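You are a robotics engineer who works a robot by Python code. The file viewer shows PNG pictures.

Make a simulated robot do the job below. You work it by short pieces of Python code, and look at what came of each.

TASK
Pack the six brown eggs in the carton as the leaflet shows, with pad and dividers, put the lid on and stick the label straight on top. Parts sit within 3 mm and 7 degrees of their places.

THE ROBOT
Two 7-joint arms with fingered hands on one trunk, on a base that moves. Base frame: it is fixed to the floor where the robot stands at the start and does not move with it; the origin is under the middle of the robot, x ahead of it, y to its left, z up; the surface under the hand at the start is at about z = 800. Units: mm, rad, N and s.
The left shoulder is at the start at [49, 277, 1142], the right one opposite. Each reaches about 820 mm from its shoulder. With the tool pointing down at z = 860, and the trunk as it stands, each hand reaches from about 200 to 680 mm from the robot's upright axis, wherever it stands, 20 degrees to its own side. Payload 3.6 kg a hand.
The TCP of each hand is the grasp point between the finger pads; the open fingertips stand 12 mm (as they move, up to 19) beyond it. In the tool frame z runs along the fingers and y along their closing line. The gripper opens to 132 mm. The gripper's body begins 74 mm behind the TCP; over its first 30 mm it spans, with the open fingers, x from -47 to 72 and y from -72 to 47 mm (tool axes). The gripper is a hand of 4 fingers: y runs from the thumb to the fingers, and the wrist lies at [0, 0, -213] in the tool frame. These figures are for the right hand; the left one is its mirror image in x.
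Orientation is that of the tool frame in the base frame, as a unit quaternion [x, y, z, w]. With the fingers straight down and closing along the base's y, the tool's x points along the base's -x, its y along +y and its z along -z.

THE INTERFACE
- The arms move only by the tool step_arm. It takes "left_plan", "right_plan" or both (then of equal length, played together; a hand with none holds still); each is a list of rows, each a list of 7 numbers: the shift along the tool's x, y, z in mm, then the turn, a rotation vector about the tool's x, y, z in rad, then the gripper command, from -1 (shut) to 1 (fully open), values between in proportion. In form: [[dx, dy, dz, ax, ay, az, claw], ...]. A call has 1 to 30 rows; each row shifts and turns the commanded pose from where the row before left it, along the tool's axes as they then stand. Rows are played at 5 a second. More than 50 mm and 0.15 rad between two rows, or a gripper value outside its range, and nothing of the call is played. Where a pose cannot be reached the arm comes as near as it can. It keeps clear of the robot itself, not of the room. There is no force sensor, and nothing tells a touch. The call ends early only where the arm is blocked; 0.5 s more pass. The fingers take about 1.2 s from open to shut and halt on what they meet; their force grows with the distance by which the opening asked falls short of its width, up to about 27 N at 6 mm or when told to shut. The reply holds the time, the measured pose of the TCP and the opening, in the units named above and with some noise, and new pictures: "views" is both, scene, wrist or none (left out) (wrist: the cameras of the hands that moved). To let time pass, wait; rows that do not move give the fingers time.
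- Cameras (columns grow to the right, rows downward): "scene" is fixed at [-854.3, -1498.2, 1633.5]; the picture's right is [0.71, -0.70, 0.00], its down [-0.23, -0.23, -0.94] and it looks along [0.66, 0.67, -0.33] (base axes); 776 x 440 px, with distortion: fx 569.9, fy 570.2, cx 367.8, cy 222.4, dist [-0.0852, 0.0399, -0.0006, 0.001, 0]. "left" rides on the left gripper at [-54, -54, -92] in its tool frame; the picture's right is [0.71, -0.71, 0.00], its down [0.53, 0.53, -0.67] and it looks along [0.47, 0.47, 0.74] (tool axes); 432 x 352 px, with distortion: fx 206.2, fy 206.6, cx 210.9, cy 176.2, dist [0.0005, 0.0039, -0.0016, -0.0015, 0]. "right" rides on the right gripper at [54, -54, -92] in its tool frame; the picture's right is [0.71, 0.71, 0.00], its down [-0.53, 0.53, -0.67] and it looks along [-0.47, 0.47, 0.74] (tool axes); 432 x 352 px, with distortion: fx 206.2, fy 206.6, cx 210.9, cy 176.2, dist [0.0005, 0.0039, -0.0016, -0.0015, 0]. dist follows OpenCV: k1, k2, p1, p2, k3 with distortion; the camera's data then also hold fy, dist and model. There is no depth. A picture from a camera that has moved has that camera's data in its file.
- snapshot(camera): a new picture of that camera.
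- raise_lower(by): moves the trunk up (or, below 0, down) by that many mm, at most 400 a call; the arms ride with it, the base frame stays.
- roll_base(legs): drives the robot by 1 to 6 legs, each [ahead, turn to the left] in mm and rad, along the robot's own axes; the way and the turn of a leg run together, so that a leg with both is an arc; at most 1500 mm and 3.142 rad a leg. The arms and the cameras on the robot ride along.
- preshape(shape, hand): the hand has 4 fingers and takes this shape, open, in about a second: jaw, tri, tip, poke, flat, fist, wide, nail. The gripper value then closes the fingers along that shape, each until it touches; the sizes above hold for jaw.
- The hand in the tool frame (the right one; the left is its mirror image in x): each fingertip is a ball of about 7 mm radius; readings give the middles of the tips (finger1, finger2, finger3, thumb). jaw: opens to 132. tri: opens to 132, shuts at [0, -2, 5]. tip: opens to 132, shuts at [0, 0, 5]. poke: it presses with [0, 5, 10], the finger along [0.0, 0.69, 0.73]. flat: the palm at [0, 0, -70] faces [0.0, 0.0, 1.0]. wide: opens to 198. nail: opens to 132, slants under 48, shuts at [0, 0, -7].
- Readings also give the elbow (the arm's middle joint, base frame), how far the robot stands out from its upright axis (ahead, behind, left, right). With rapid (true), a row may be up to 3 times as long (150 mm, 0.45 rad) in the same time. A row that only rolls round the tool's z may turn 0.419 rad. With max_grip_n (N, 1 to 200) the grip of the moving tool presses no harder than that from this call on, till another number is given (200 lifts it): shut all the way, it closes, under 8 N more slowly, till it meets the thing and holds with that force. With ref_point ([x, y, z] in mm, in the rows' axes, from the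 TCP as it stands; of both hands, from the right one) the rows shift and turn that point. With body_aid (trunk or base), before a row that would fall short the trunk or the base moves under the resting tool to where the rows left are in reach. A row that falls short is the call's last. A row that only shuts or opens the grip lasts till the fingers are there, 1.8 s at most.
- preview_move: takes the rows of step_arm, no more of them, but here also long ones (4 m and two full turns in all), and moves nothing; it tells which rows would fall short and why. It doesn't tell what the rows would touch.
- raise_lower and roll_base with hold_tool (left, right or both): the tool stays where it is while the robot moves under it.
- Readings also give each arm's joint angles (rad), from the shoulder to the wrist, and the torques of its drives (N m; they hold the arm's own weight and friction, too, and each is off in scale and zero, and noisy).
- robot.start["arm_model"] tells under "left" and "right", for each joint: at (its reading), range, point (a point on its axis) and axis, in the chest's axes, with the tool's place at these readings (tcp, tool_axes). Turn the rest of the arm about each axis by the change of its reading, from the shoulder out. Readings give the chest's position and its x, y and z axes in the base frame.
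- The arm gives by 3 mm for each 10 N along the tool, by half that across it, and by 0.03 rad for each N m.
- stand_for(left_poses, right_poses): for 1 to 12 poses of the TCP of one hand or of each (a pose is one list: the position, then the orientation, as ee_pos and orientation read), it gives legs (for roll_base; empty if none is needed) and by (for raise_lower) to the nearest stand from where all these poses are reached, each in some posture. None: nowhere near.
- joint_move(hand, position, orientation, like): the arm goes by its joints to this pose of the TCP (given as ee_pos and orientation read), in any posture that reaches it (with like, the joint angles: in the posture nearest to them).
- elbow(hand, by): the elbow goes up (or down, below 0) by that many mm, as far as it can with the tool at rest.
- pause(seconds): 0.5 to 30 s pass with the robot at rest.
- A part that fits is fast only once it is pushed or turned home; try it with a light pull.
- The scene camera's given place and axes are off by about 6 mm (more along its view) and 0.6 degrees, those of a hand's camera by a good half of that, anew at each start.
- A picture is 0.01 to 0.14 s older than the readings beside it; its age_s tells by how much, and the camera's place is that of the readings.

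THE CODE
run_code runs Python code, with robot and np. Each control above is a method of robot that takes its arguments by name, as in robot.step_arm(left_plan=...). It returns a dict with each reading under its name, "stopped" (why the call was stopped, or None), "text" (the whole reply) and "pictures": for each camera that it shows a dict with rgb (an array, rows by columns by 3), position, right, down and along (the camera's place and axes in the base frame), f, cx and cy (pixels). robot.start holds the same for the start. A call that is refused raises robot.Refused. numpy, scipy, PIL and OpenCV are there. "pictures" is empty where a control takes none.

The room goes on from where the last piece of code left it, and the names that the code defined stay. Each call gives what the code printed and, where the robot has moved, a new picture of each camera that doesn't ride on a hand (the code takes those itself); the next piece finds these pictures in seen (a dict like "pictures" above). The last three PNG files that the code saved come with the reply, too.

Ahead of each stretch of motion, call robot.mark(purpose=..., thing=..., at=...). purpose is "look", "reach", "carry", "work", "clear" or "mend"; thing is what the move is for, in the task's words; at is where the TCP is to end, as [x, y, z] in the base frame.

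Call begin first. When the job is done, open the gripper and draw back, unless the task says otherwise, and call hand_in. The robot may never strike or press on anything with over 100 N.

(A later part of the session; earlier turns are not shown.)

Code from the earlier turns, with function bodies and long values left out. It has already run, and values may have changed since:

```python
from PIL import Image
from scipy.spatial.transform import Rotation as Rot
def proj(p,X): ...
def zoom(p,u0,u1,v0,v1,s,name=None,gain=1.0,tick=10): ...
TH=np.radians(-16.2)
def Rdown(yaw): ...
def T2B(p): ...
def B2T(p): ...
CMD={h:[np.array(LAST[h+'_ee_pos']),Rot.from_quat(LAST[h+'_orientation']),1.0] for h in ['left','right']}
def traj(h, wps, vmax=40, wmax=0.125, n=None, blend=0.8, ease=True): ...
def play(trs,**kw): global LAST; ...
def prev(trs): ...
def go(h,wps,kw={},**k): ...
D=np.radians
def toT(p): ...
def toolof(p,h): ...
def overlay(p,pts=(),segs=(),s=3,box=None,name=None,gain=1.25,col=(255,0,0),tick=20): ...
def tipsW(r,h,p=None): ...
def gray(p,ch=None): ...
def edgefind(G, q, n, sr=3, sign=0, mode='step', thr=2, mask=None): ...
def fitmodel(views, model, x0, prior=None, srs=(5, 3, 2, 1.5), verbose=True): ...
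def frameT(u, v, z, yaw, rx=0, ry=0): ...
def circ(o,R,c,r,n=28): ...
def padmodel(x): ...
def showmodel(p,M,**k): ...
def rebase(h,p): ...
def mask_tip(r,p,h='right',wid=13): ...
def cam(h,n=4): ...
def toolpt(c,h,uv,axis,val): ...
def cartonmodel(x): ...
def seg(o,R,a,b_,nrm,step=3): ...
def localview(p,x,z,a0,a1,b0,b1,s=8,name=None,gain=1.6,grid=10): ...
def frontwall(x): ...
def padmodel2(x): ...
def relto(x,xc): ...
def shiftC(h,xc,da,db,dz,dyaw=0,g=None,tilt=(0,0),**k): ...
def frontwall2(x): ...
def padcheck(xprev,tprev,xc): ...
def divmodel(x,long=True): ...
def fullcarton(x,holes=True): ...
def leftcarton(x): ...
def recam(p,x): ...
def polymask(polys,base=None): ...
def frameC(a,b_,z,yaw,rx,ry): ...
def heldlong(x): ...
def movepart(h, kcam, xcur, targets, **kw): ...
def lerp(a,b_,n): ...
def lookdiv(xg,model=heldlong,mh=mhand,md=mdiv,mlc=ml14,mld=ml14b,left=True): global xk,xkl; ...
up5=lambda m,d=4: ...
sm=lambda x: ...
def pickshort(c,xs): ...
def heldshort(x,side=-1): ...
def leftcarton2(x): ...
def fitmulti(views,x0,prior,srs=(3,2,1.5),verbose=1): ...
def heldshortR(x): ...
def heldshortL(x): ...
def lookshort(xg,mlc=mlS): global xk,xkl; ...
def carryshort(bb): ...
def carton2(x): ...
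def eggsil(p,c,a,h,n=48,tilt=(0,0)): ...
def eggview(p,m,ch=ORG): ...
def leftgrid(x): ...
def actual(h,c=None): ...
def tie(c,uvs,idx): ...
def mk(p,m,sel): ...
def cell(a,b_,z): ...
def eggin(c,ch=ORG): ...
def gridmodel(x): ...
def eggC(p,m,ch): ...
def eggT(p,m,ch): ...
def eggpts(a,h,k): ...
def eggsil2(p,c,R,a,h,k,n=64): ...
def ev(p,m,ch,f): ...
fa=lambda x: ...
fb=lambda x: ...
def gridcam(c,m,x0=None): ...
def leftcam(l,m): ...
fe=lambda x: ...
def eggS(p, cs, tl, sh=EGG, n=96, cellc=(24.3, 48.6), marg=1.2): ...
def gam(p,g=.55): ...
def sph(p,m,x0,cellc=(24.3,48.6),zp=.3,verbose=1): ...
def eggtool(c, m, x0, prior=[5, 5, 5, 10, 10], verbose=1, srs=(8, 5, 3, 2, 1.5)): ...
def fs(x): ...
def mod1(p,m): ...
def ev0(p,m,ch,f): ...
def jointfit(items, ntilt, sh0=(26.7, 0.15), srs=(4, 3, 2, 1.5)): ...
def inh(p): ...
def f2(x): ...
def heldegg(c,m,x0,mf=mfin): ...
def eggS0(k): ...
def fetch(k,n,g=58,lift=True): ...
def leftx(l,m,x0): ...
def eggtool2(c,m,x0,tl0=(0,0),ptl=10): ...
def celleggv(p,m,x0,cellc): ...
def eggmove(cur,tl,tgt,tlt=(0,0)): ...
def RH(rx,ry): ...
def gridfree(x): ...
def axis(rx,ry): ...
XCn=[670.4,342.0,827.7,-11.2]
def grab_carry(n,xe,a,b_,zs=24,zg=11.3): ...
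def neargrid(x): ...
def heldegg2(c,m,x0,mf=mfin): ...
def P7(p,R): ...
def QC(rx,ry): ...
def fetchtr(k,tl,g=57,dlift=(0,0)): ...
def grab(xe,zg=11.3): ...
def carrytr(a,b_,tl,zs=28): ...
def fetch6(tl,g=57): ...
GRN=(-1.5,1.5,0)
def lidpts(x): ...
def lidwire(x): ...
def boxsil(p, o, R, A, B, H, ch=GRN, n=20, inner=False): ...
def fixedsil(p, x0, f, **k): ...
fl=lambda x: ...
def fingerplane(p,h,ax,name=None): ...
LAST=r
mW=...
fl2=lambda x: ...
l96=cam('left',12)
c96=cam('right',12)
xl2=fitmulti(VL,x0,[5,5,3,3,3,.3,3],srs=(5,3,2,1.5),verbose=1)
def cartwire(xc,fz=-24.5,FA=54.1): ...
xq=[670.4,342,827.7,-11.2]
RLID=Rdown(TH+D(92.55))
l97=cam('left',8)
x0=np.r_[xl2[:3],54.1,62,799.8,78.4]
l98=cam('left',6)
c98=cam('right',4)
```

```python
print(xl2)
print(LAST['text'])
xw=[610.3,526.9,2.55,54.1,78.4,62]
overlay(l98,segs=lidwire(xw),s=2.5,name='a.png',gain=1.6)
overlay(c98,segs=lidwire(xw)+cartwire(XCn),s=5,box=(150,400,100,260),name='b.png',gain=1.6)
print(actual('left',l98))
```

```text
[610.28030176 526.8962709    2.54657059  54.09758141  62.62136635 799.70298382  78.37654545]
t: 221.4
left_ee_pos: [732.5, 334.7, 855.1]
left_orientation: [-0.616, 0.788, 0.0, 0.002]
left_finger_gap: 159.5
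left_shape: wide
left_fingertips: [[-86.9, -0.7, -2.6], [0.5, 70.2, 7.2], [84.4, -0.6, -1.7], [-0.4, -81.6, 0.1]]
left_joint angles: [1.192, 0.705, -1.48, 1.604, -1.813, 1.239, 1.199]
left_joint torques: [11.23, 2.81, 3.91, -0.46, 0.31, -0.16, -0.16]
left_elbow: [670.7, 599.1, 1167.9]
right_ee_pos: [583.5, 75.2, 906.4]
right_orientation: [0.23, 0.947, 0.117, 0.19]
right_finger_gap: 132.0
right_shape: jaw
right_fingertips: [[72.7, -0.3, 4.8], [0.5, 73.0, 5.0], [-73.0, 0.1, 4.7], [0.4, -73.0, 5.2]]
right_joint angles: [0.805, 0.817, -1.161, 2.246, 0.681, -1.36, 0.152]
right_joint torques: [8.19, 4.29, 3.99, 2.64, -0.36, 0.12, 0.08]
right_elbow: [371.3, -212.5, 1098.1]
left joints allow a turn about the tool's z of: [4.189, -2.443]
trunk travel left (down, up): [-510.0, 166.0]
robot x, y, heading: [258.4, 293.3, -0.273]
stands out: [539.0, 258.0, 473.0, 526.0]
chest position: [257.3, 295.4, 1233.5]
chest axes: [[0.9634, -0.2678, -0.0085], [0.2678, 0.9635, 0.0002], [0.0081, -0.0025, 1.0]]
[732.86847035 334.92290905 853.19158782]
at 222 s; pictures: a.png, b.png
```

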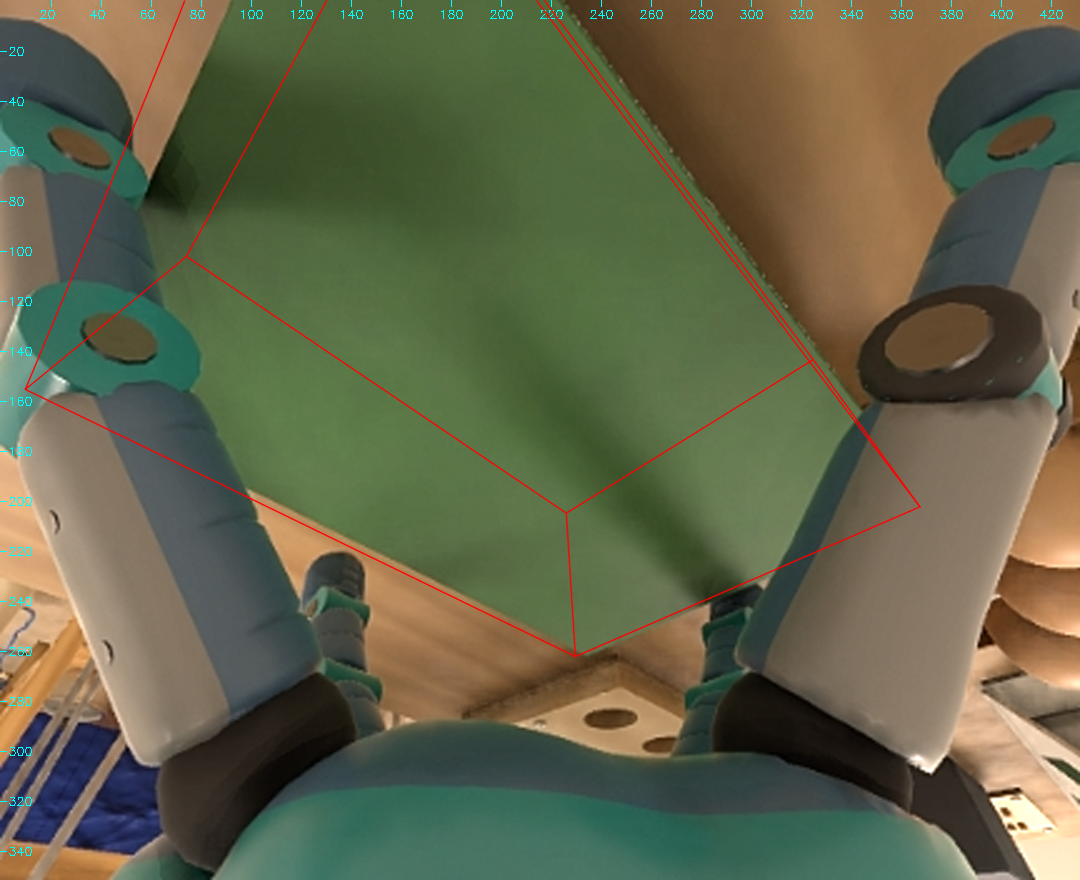

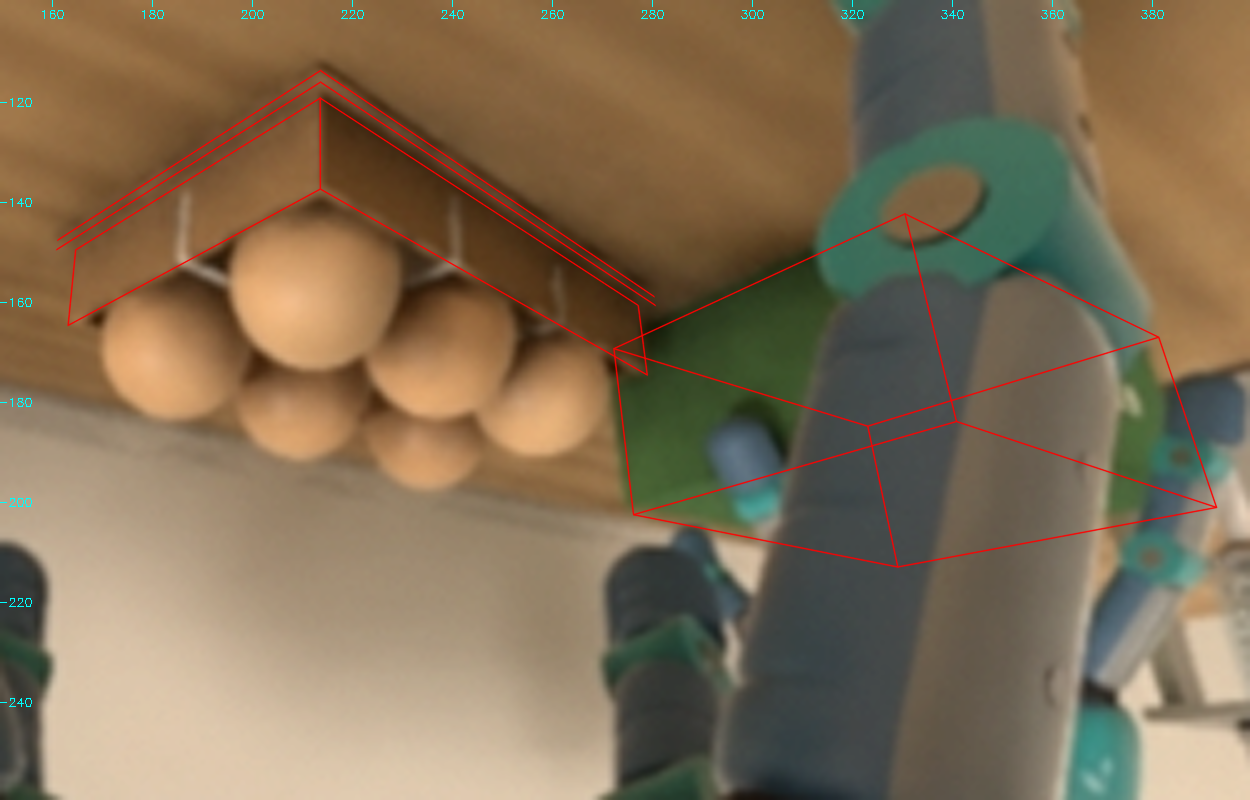

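```python
r=robot.snapshot(camera='left'); print(r['text']); print(r.keys())
mW2=polymask([[(55,0),(365,0),(365,130),(335,165),(290,235),(280,270),(150,270),(150,215),(105,195),(85,150),(65,70)]]) if False else None
Image.fromarray((mW*255).astype(np.uint8)).save('a.png')
```

```text
taken
dict_keys(['stopped', 'text', 'taken', 'pictures'])
at 222 s; pictures: a.png
```

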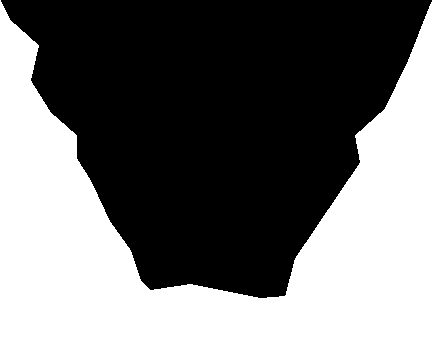

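```python
mW2=polymask([[(0,0),(20,5),(50,30),(57,60),(63,75),(70,115),(85,140),(82,155),(102,195),(125,225),(150,218),(152,265),(160,290),(270,300),(272,270),(283,232),(305,230),(320,195),(345,162),(340,135),(360,112),(375,80),(368,50),(385,20),(432,5),(432,352),(0,352)]])
x0=np.array([610.3,523.5,2.55,54.1,62.6,799.7,78.4])
mod=fixedsil(l98,x0,fl2,n=30)
xl3=fitmulti([(l98,mW2,mod)],x0,[10,10,5,.2,1.5,.01,.2],srs=(8,5,3,2))
tp,tR=toolof(l98['raw'],'left'); print(B2T(tp),(tR*RLID.inv()).as_rotvec()*57.3, B2T(CMD['left'][0]))
overlay(l98,segs=lidwire([xl3[0],xl3[1],xl3[2],xl3[3],xl3[6],xl3[4]]),s=2.5,name='a.png',gain=1.6)
```

```text
fit [612.83 523.51   2.55  54.28  61.72 799.7   78.26] sd [0.12 0.13 0.04 0.12 0.18 0.01 0.17] [(12, 0.0), (7, 0.0), (21, -0.0), (24, -0.0), (12, 0.1), 0]
[610.62010178 526.40499797 851.28317565] [ 0.01559966  0.16967287 -0.39557126] [610.3 526.9 851. ]
at 222 s; pictures: a.png
```

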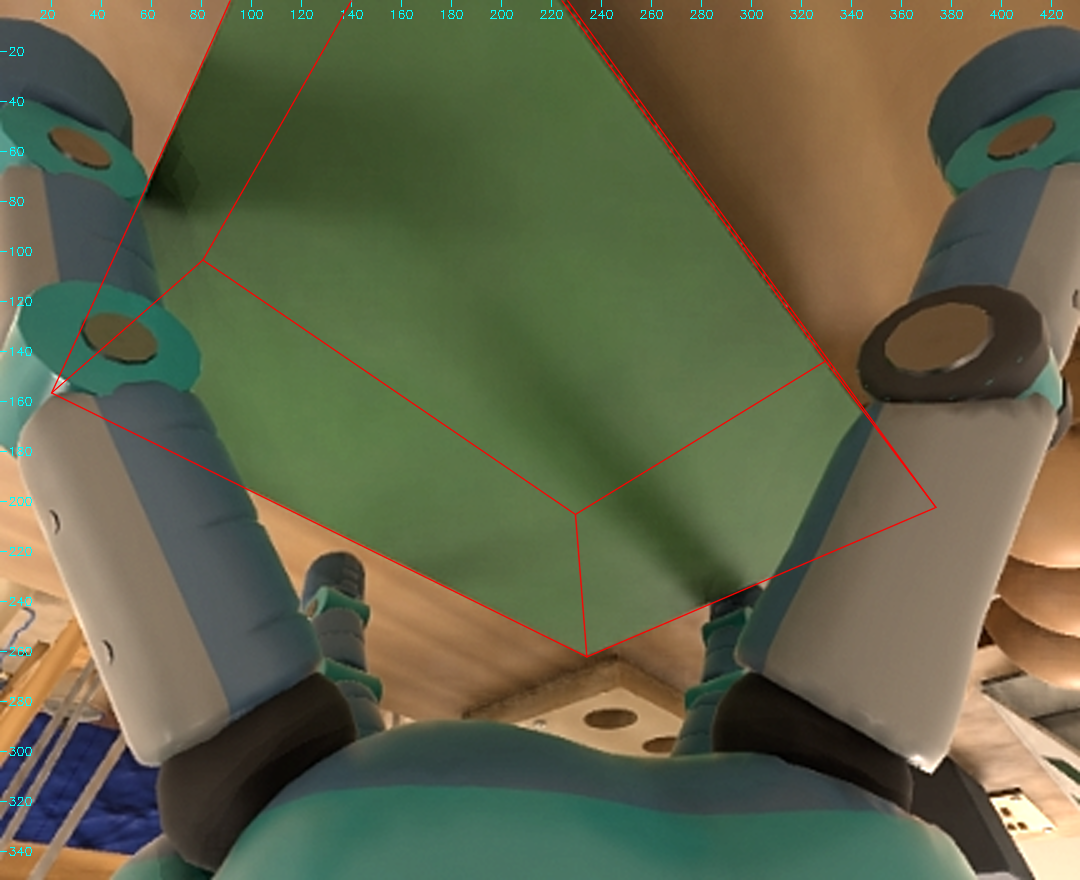

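```python
xw=[xl3[0],xl3[1],xl3[2],xl3[3],xl3[6],xl3[4]]
pts=[tp+tR.apply(q) for q in [[86,0,-2],[95,0,-9],[-86,0,-2],[0,86,-2],[0,70,7],[0,-86,-2],[0,95,-9]]]
print([proj(c98,p_).round(1) for p_ in pts])
overlay(c98,pts=pts,segs=lidwire(xw),s=7,box=(260,420,140,260),name='b.png',gain=1.6)
overlay(l98,pts=pts,s=2.5,name='a.png',gain=1.6)
print(B2T(c98['position']))
```

```text
[array([[299.8, 187.9]]), array([[296.6, 191.4]]), array([[357.5, 203.6]]), array([[394.5, 181.6]]), array([[378.8, 179.1]]), array([[290.1, 206.9]]), array([[404.7, 184.5]])]
[446.1333995  167.43985859 954.26799029]
at 222 s; pictures: b.png, a.png
```

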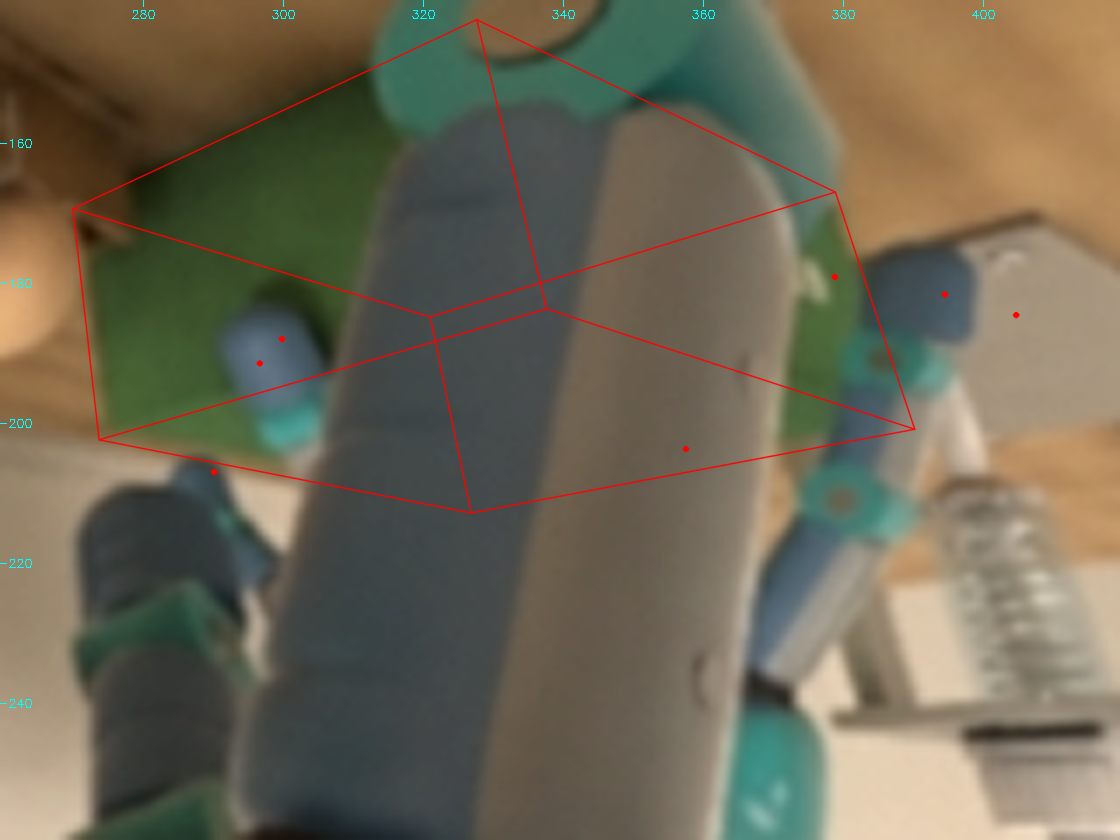

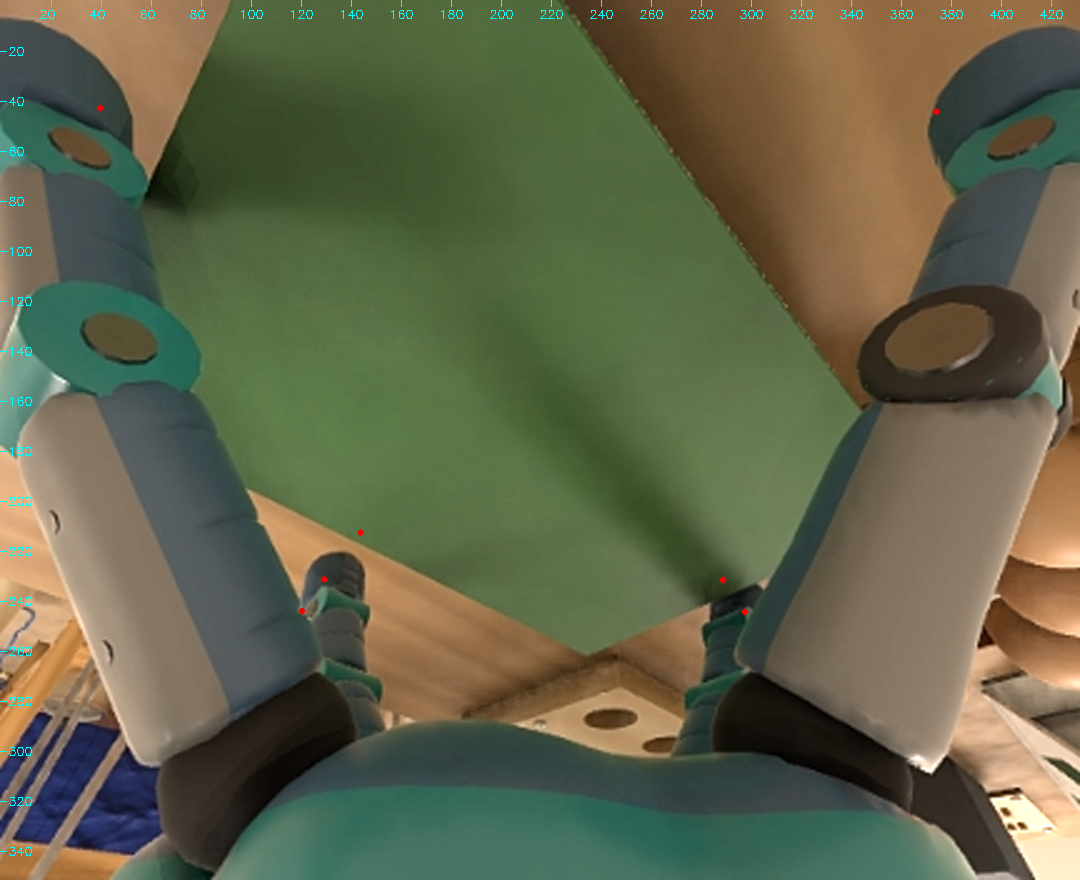

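```python
pl=T2B([612.7,523.8,850.])
robot.mark(purpose='reach',thing='lid',at=[float(v) for v in pl])
g0=CMD['left'][2]
tr=[(pl,RLID,g0),(pl,RLID,g0),(pl,RLID,-1.)]
r=play({'left':tr},max_grip_n=7)
print(r['text'])
l99=cam('left',4); c99=cam('right',4)
zoom(l99,0,432,0,352,2.5,'a.png',1.5)
overlay(c99,segs=lidwire(xw),s=7,box=(260,420,140,260),name='b.png',gain=1.6)
```

```text
left t 225.5 T [612.3 522.5 850. ] err [-0.4 -1.3  0. ] rot [-0.1  0.1 -0.5] gap 127.4 q [1.189, 0.691, -1.484, 1.583, -1.813, 1.234, 1.192] elbow [ 475.  756. 1167.]
t: 225.5
left_ee_pos: [733.8, 330.9, 850.0]
left_orientation: [-0.615, 0.789, 0.0, -0.001]
left_finger_gap: 127.4
left_shape: wide
left_fingertips: [[-96.1, 0.0, -9.7], [-0.1, 57.2, 5.0], [78.4, 0.1, 0.9], [0.1, -59.6, 5.0]]
left_joint angles: [1.189, 0.691, -1.484, 1.583, -1.813, 1.234, 1.192]
left_joint torques: [14.2, 3.55, 5.8, -0.16, 0.17, 0.02, -0.14]
left_elbow: [666.8, 593.8, 1167.0]
right_ee_pos: [582.3, 75.4, 906.8]
right_orientation: [0.23, 0.947, 0.117, 0.19]
right_finger_gap: 132.0
right_shape: jaw
right_fingertips: [[72.7, -0.3, 4.8], [0.5, 73.0, 5.0], [-73.0, 0.1, 4.7], [0.4, -73.0, 5.2]]
right_joint angles: [0.805, 0.817, -1.161, 2.246, 0.681, -1.361, 0.152]
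right_joint torques: [8.58, 4.36, 4.34, 2.8, -0.31, 0.09, 0.1]
right_elbow: [370.9, -215.0, 1097.1]
left joints allow a turn about the tool's z of: [4.189, -2.443]
trunk travel left (down, up): [-510.0, 166.0]
robot x, y, heading: [258.4, 293.3, -0.273]
stands out: [528.0, 258.0, 469.0, 526.0]
chest position: [258.7, 296.1, 1233.5]
chest axes: [[0.9634, -0.2678, -0.0094], [0.2678, 0.9635, 0.0], [0.009, -0.0025, 1.0]]
at 225 s; pictures: scene, a.png, b.png
```

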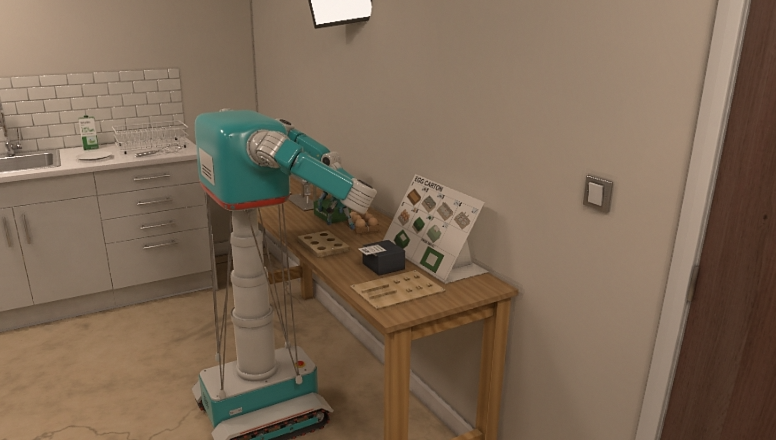

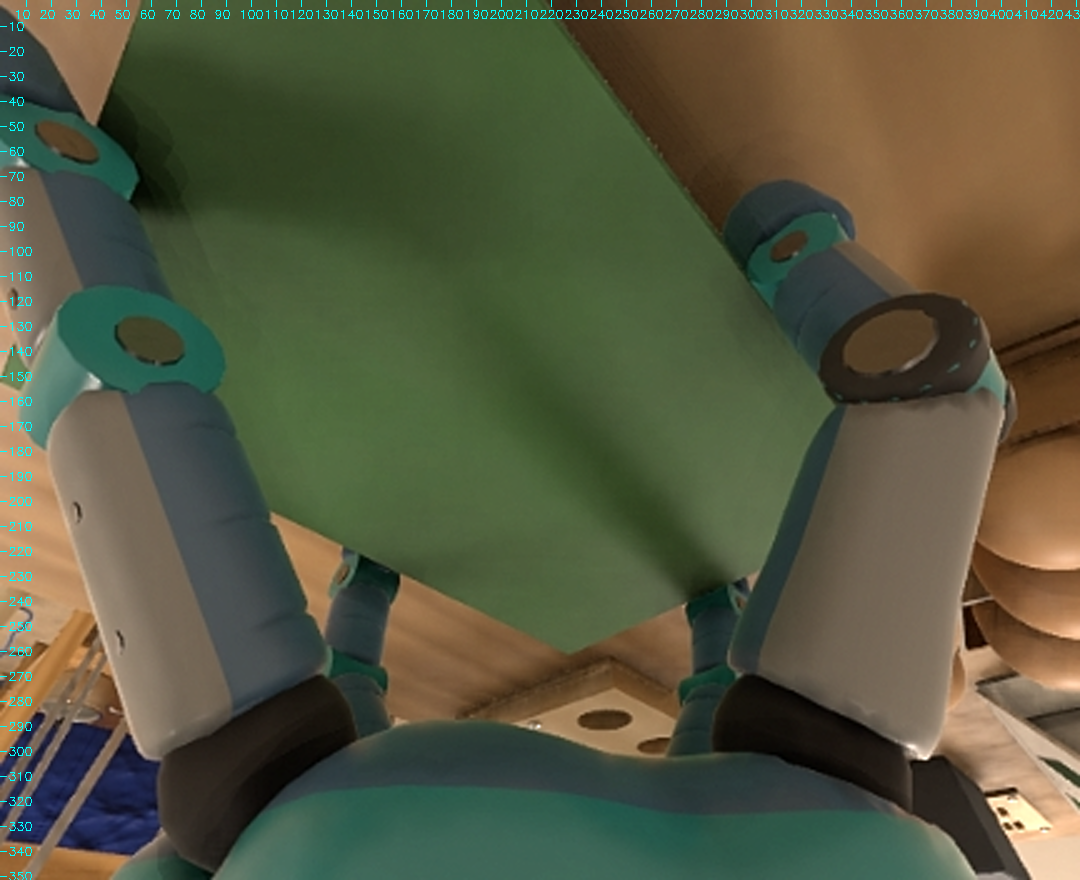

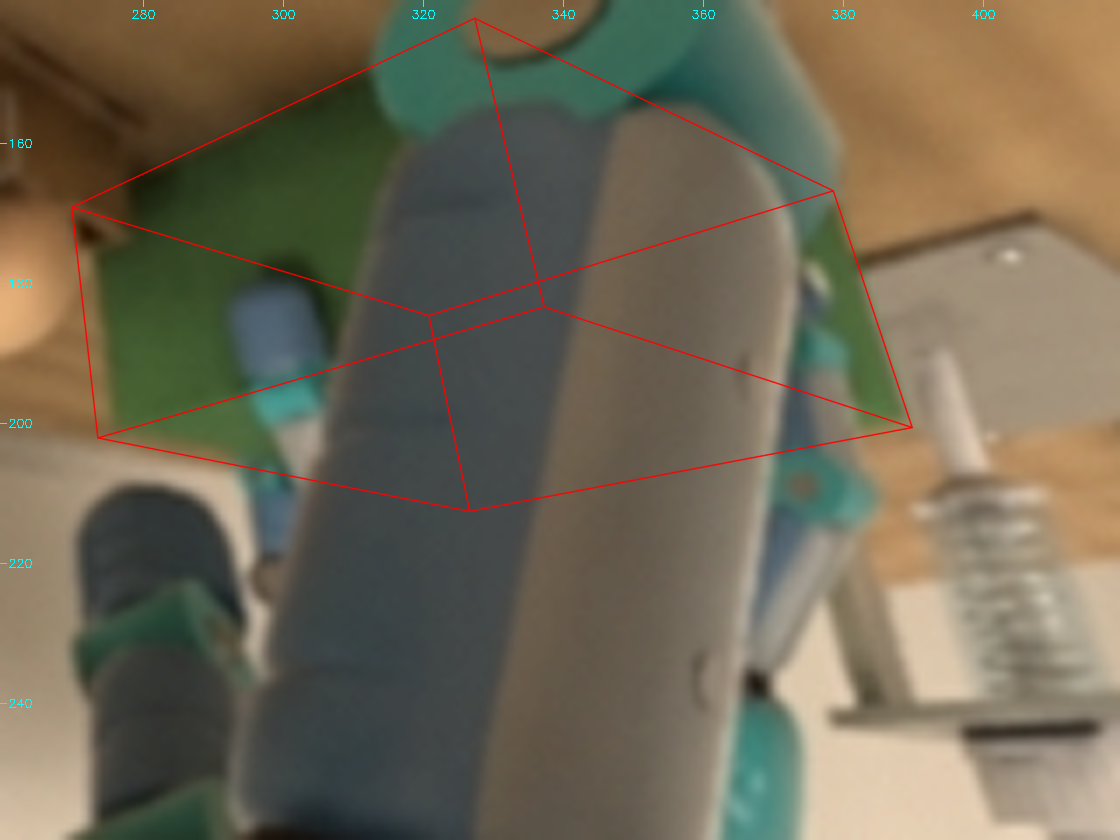

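```python
mW3=polymask([[(0,0),(15,0),(40,40),(58,65),(58,85),(73,115),(93,140),(92,160),(112,200),(130,235),(135,215),(163,228),(160,290),(270,300),(270,235),(300,228),(318,190),(330,160),(322,140),(305,118),(285,95),(298,72),(320,66),(345,85),(400,120),(432,150),(432,352),(0,352)]])
x0=np.array([611.5,528.5,2.3,54.1,62.0,799.7,78.4])
mod=fixedsil(l99,x0,fl2,n=40)
xl4=fitmulti([(l99,mW3,mod)],x0,[10,10,5,.2,1.5,.01,.2],srs=(8,5,3,2))
tp,tR=toolof(l99['raw'],'left'); print(B2T(tp),(tR*RLID.inv()).as_rotvec()*57.3, B2T(CMD['left'][0]))
xw=[xl4[0],xl4[1],xl4[2],xl4[3],xl4[6],xl4[4]]
overlay(l99,segs=lidwire(xw),s=2.5,name='a.png',gain=1.6)
overlay(c99,segs=lidwire(xw),s=7,box=(260,420,140,260),name='b.png',gain=1.6)
```

```text
fit [611.66 527.69   2.57  54.09  61.89 799.7   78.4 ] sd [0.12 0.11 0.1  0.13 0.17 0.01 0.17] [(15, -0.0), (5, 0.0), (19, 0.0), (17, -0.0), 0, 0]
[612.0423598  523.83133397 850.37821111] [-0.01120467  0.06177512 -0.2865146 ] [612.7 523.8 850. ]
at 225 s; pictures: a.png, b.png
```

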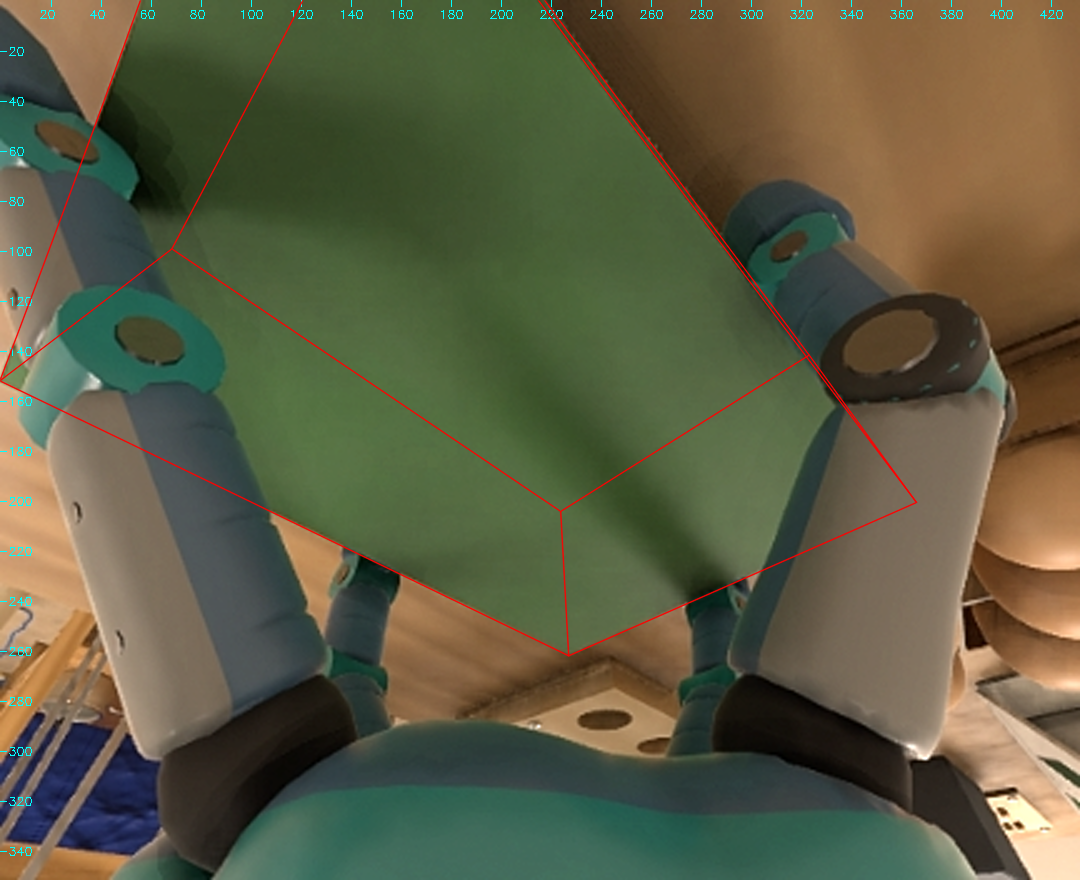

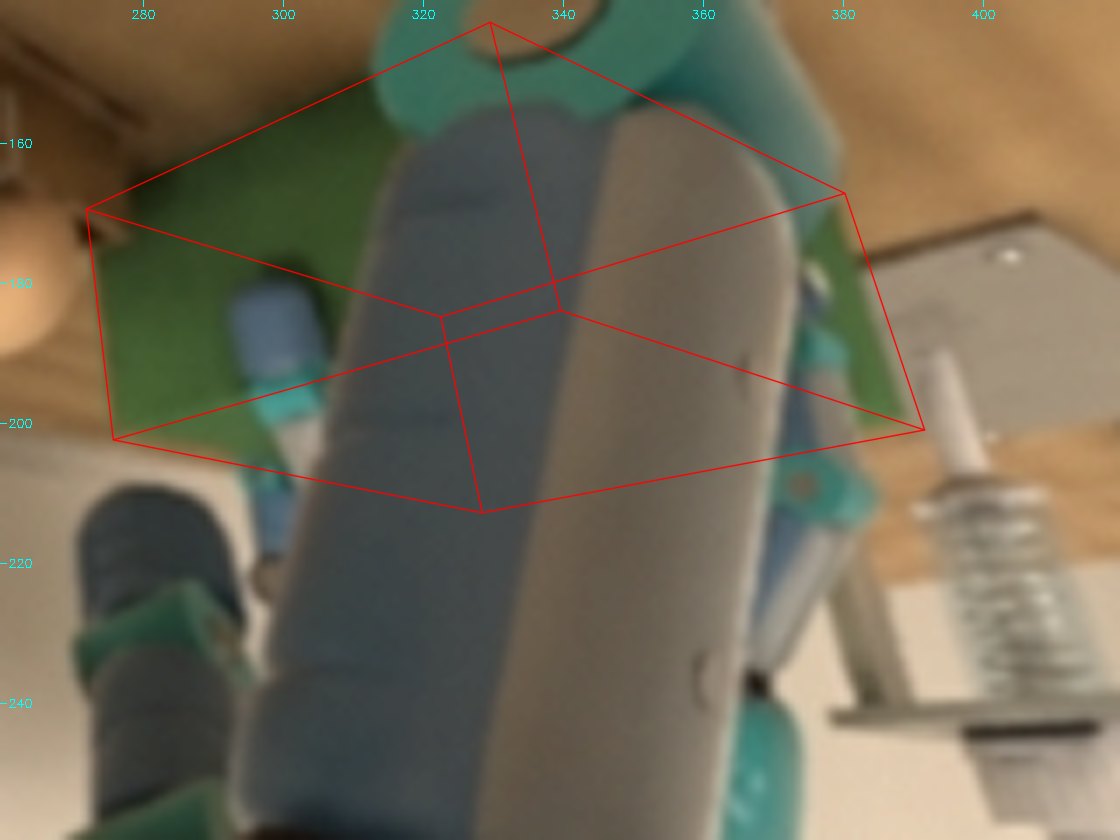

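```python
oc,Rc=frameT(*XCn)
print(B2T(oc))
robot.mark(purpose='carry',thing='lid',at=[float(v) for v in (oc[0],oc[1],853)])
r=go('left',[(pl+[0,0,10],None,None,6),(pl+[0,0,68],None,None,18)],kw=dict(max_grip_n=7))
print(r['left_fingertips'])
l100=cam('left',4); c100=cam('right',4)
tp1,tR1=toolof(l100['raw'],'left')
dT=tp1-tp
S=[(a+dT,b+dT) for a,b in lidwire(xw)]
overlay(l100,segs=S,s=2.5,name='a.png',gain=1.6)
overlay(c100,segs=S,s=5,box=(220,432,140,300),name='b.png',gain=1.6)
```

```text
[670.4 342.  827.7]
left t 227.3 T [612.4 523.7 917.4] err [-0.3 -0.1 -0.6] rot [-0.1  0.1 -0.5] gap 124.7 q [1.281, 0.766, -1.419, 1.693, -1.723, 1.335, 1.216] elbow [ 481.  768. 1204.]
[[-94.3, -0.5, -7.9], [-0.4, 56.4, 5.7], [78.0, 0.0, 1.7], [-0.7, -59.6, 6.7]]
at 227 s; pictures: scene, a.png, b.png
```

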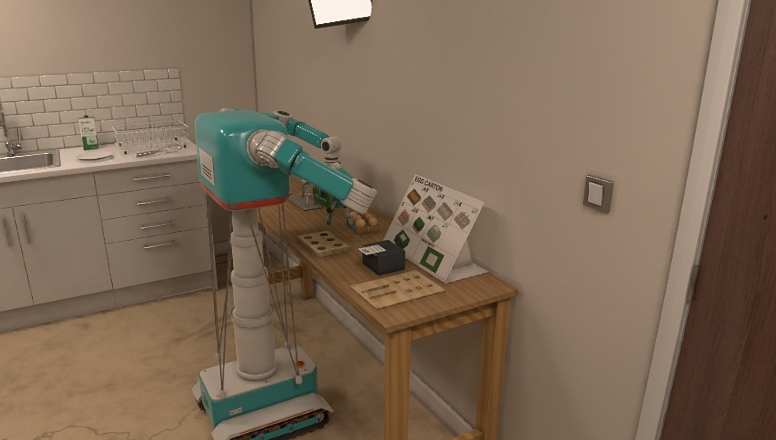

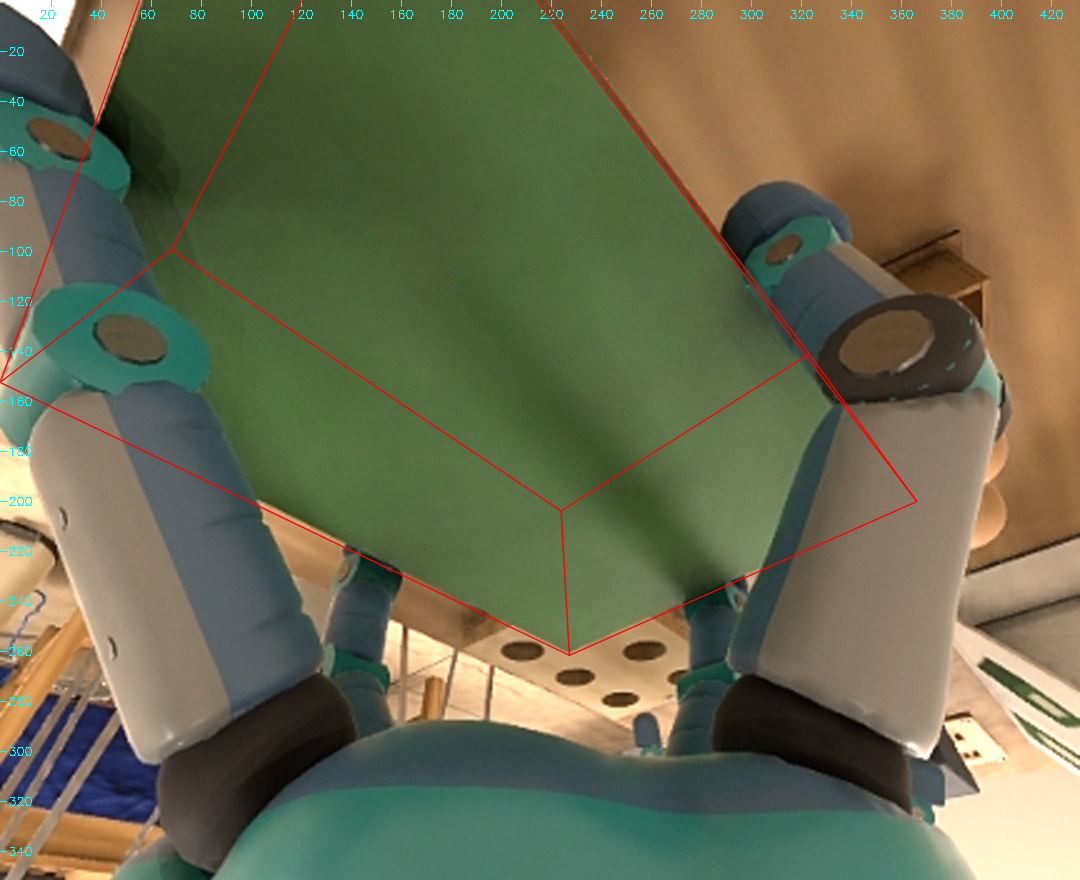

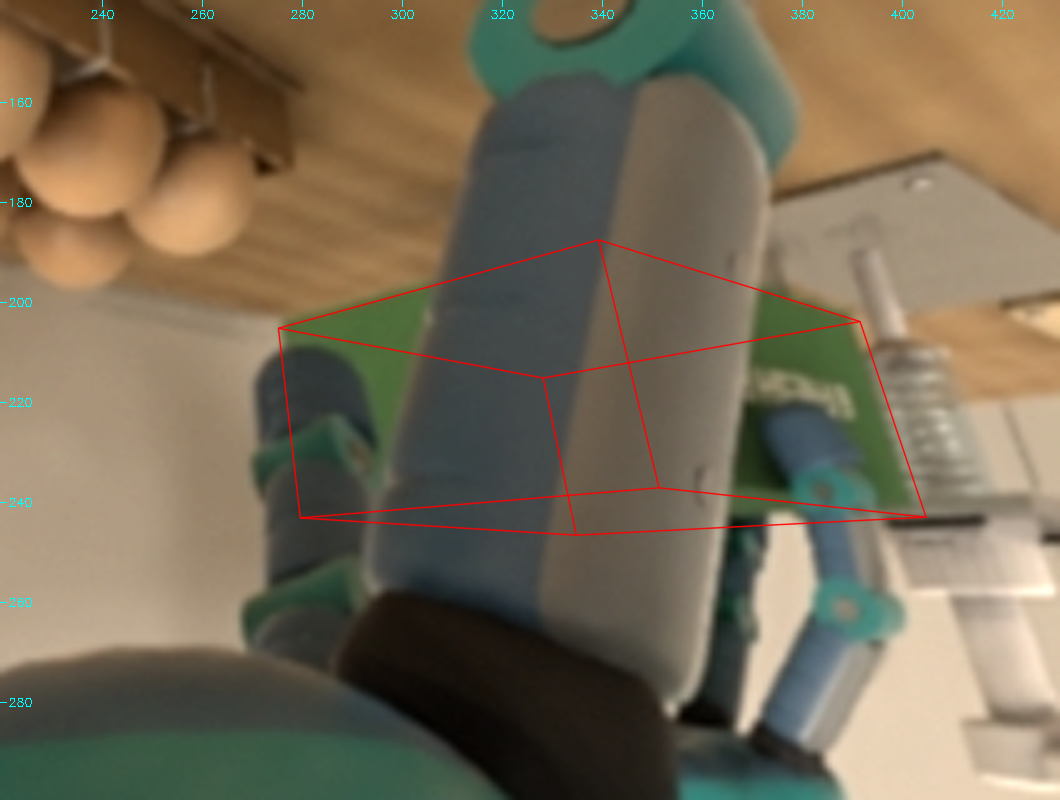

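```python
rp,rR=CMD['right'][0],CMD['right'][1]
for q in [[73,0,5],[0,73,5],[-73,0,5],[0,-73,5],[68,0,-45],[0,68,-45],[-68,0,-45],[0,-68,-45],[0,0,-114],[0,0,-213],[54,-54,-92]]:
    w=rp+rR.apply(q); print(q,B2T(w).round(0),Rc.inv().apply(w-oc).round(0))
RON=Rdown(TH+np.radians(78.8)) if abs(TH)<1 else Rdown(TH+78.8)
print(TH, (RON*RLID.inv()).as_rotvec()*57.3)
```

```text
[73, 0, 5] [474. 252. 881.] [-175. -127.   54.]
[0, 73, 5] [551. 303. 927.] [-110.  -61.   99.]
[-73, 0, 5] [609. 218. 927.] [ -36. -134.   99.]
[0, -73, 5] [532. 166. 881.] [-102. -200.   54.]
[68, 0, -45] [461. 238. 928.] [-186. -143.  100.]
[0, 68, -45] [532. 286. 970.] [-125.  -81.  142.]
[-68, 0, -45] [586. 207. 970.] [ -57. -149.  142.]
[0, -68, -45] [514. 158. 928.] [-117. -210.  100.]
[0, 0, -114] [ 498.  205. 1011.] [-142. -167.  183.]
[0, 0, -213] [ 462.  181. 1100.] [-173. -198.  272.]
[54, -54, -92] [449. 173. 958.] [-184. -209.  130.]
-0.2827433388230814 [  0.           0.         -13.75101284]
at 227 s; pictures: none, as the robot has not moved
```

```python
ol,Rl=frameT(xl4[0],xl4[1],xl4[5],xl4[2])
offL=tR.inv().apply(ol-tp); RinH=tR.inv()*Rl
print(offL,(RinH*(RLID.inv()*frameT(0,0,0,2.55)[1]).inv()).as_rotvec()*57.3)
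Rt=Rc*RinH.inv()
pt=np.array([oc[0],oc[1],866.])-Rt.apply(offL)
print(B2T(pt),(Rt*RON.inv()).as_rotvec()*57.3)
Rt=Rot.from_rotvec([0,0,np.radians(0.0)])*RON
tr=traj('left',[(pt+[0,0,1],Rt,None)],vmax=28)
prev({'left':tr})
r=play({'left':tr})
print(r['left_fingertips'])
l101=cam('left',4); c101=cam('right',6)
tp1,tR1=toolof(l101['raw'],'left')
def lidw(o,R,A=54.1,B=78.4,H=62.):
    c=lambda i,j,k:o+R.apply([i*A,j*B,k*H]); S=[]
    for k in (0,1):
        S+=[(c(-1,-1,k),c(1,-1,k)),(c(1,-1,k),c(1,1,k)),(c(1,1,k),c(-1,1,k)),(c(-1,1,k),c(-1,-1,k))]
    return S+[(c(i,j,0),c(i,j,1)) for i in (-1,1) for j in (-1,1)]
S=lidw(tp1+tR1.apply(offL),tR1*RinH)
overlay(l101,segs=S,s=2.5,name='a.png',gain=1.6)
overlay(c101,segs=S+cartwire(XCn),s=6,box=(130,310,100,270),name='b.png',gain=1.6)
```

```text
[-3.89583547  0.18133018 50.67668671] [ 0.05739144 -0.02545456 -0.31040809]
[669.85448395 338.15840987 916.67821611] [ 0.00381258  0.06266718 -0.31040809]
9 every row is in reach
left fingertips at the last pose, as now bent (base frame): [[781.0, 221.0, 926.0], [687.0, 163.0, 912.0], [701.0, 68.0, 916.0], [791.0, 109.0, 912.0]]
left t 229.5 T [668.4 338.1 916.4] err [-1.4 -0.1 -1.3] rot [-0.1  0.1 -0.3] gap 125.7 q [1.438, 0.124, -1.395, 0.909, -1.658, 1.379, 0.846] elbow [ 500.  570. 1190.]
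[[-94.3, -0.5, -7.9], [-0.4, 56.4, 5.7], [78.0, 0.0, 1.7], [-0.7, -59.6, 6.7]]
at 229 s; pictures: scene, a.png, b.png
```

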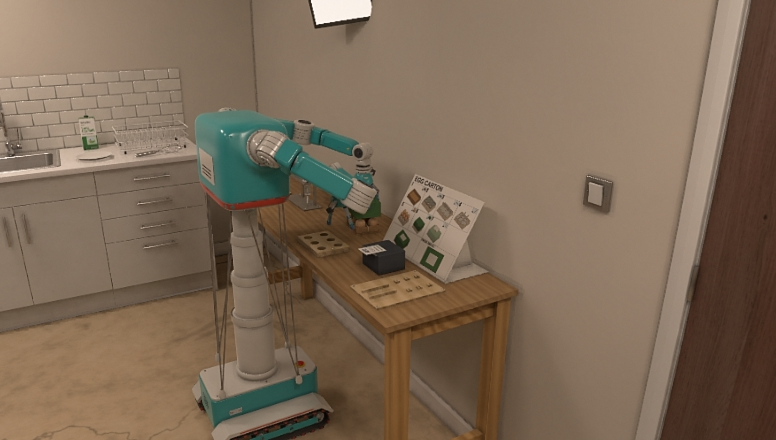

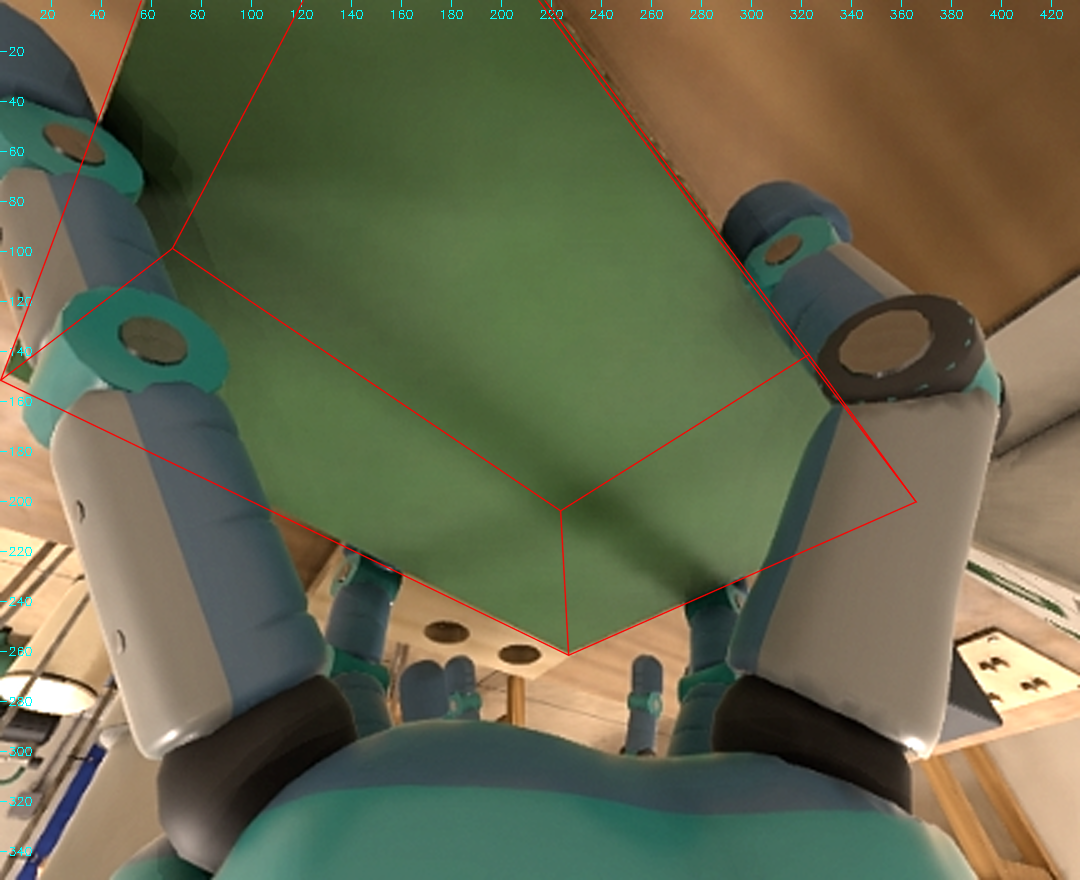

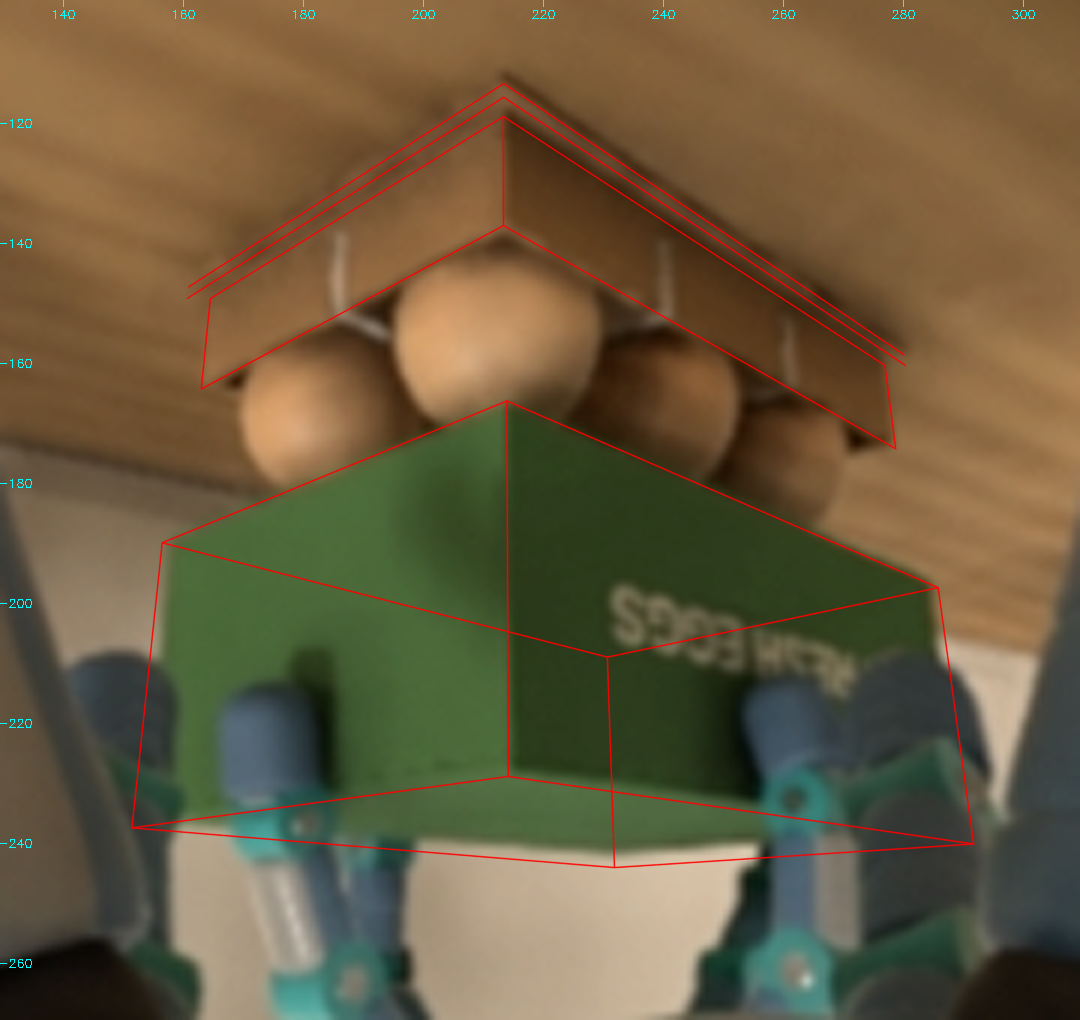

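```python
print(GRN)
for c in (c96,c98,c99,c100,c101): print(B2T(c['position']).round(2), c['along'].round(4), c['right'].round(4))
zoom(l101,200,310,0,130,8,'a.png',2.)
```

```text
(-1.5, 1.5, 0)
[445.69 167.2  954.66] [ 0.8816  0.2828 -0.3778] [-0.3072  0.9516 -0.0046]
[446.13 167.44 954.27] [ 0.8816  0.2812 -0.3791] [-0.3054  0.9522 -0.0038]
[445.75 167.33 954.67] [ 0.8818  0.2813 -0.3785] [-0.3055  0.9522 -0.004 ]
[445.94 167.38 954.57] [ 0.8817  0.2813 -0.3787] [-0.3054  0.9522 -0.0039]
[445.91 167.48 954.57] [ 0.8817  0.2814 -0.3787] [-0.3056  0.9522 -0.004 ]
at 229 s; pictures: a.png
```

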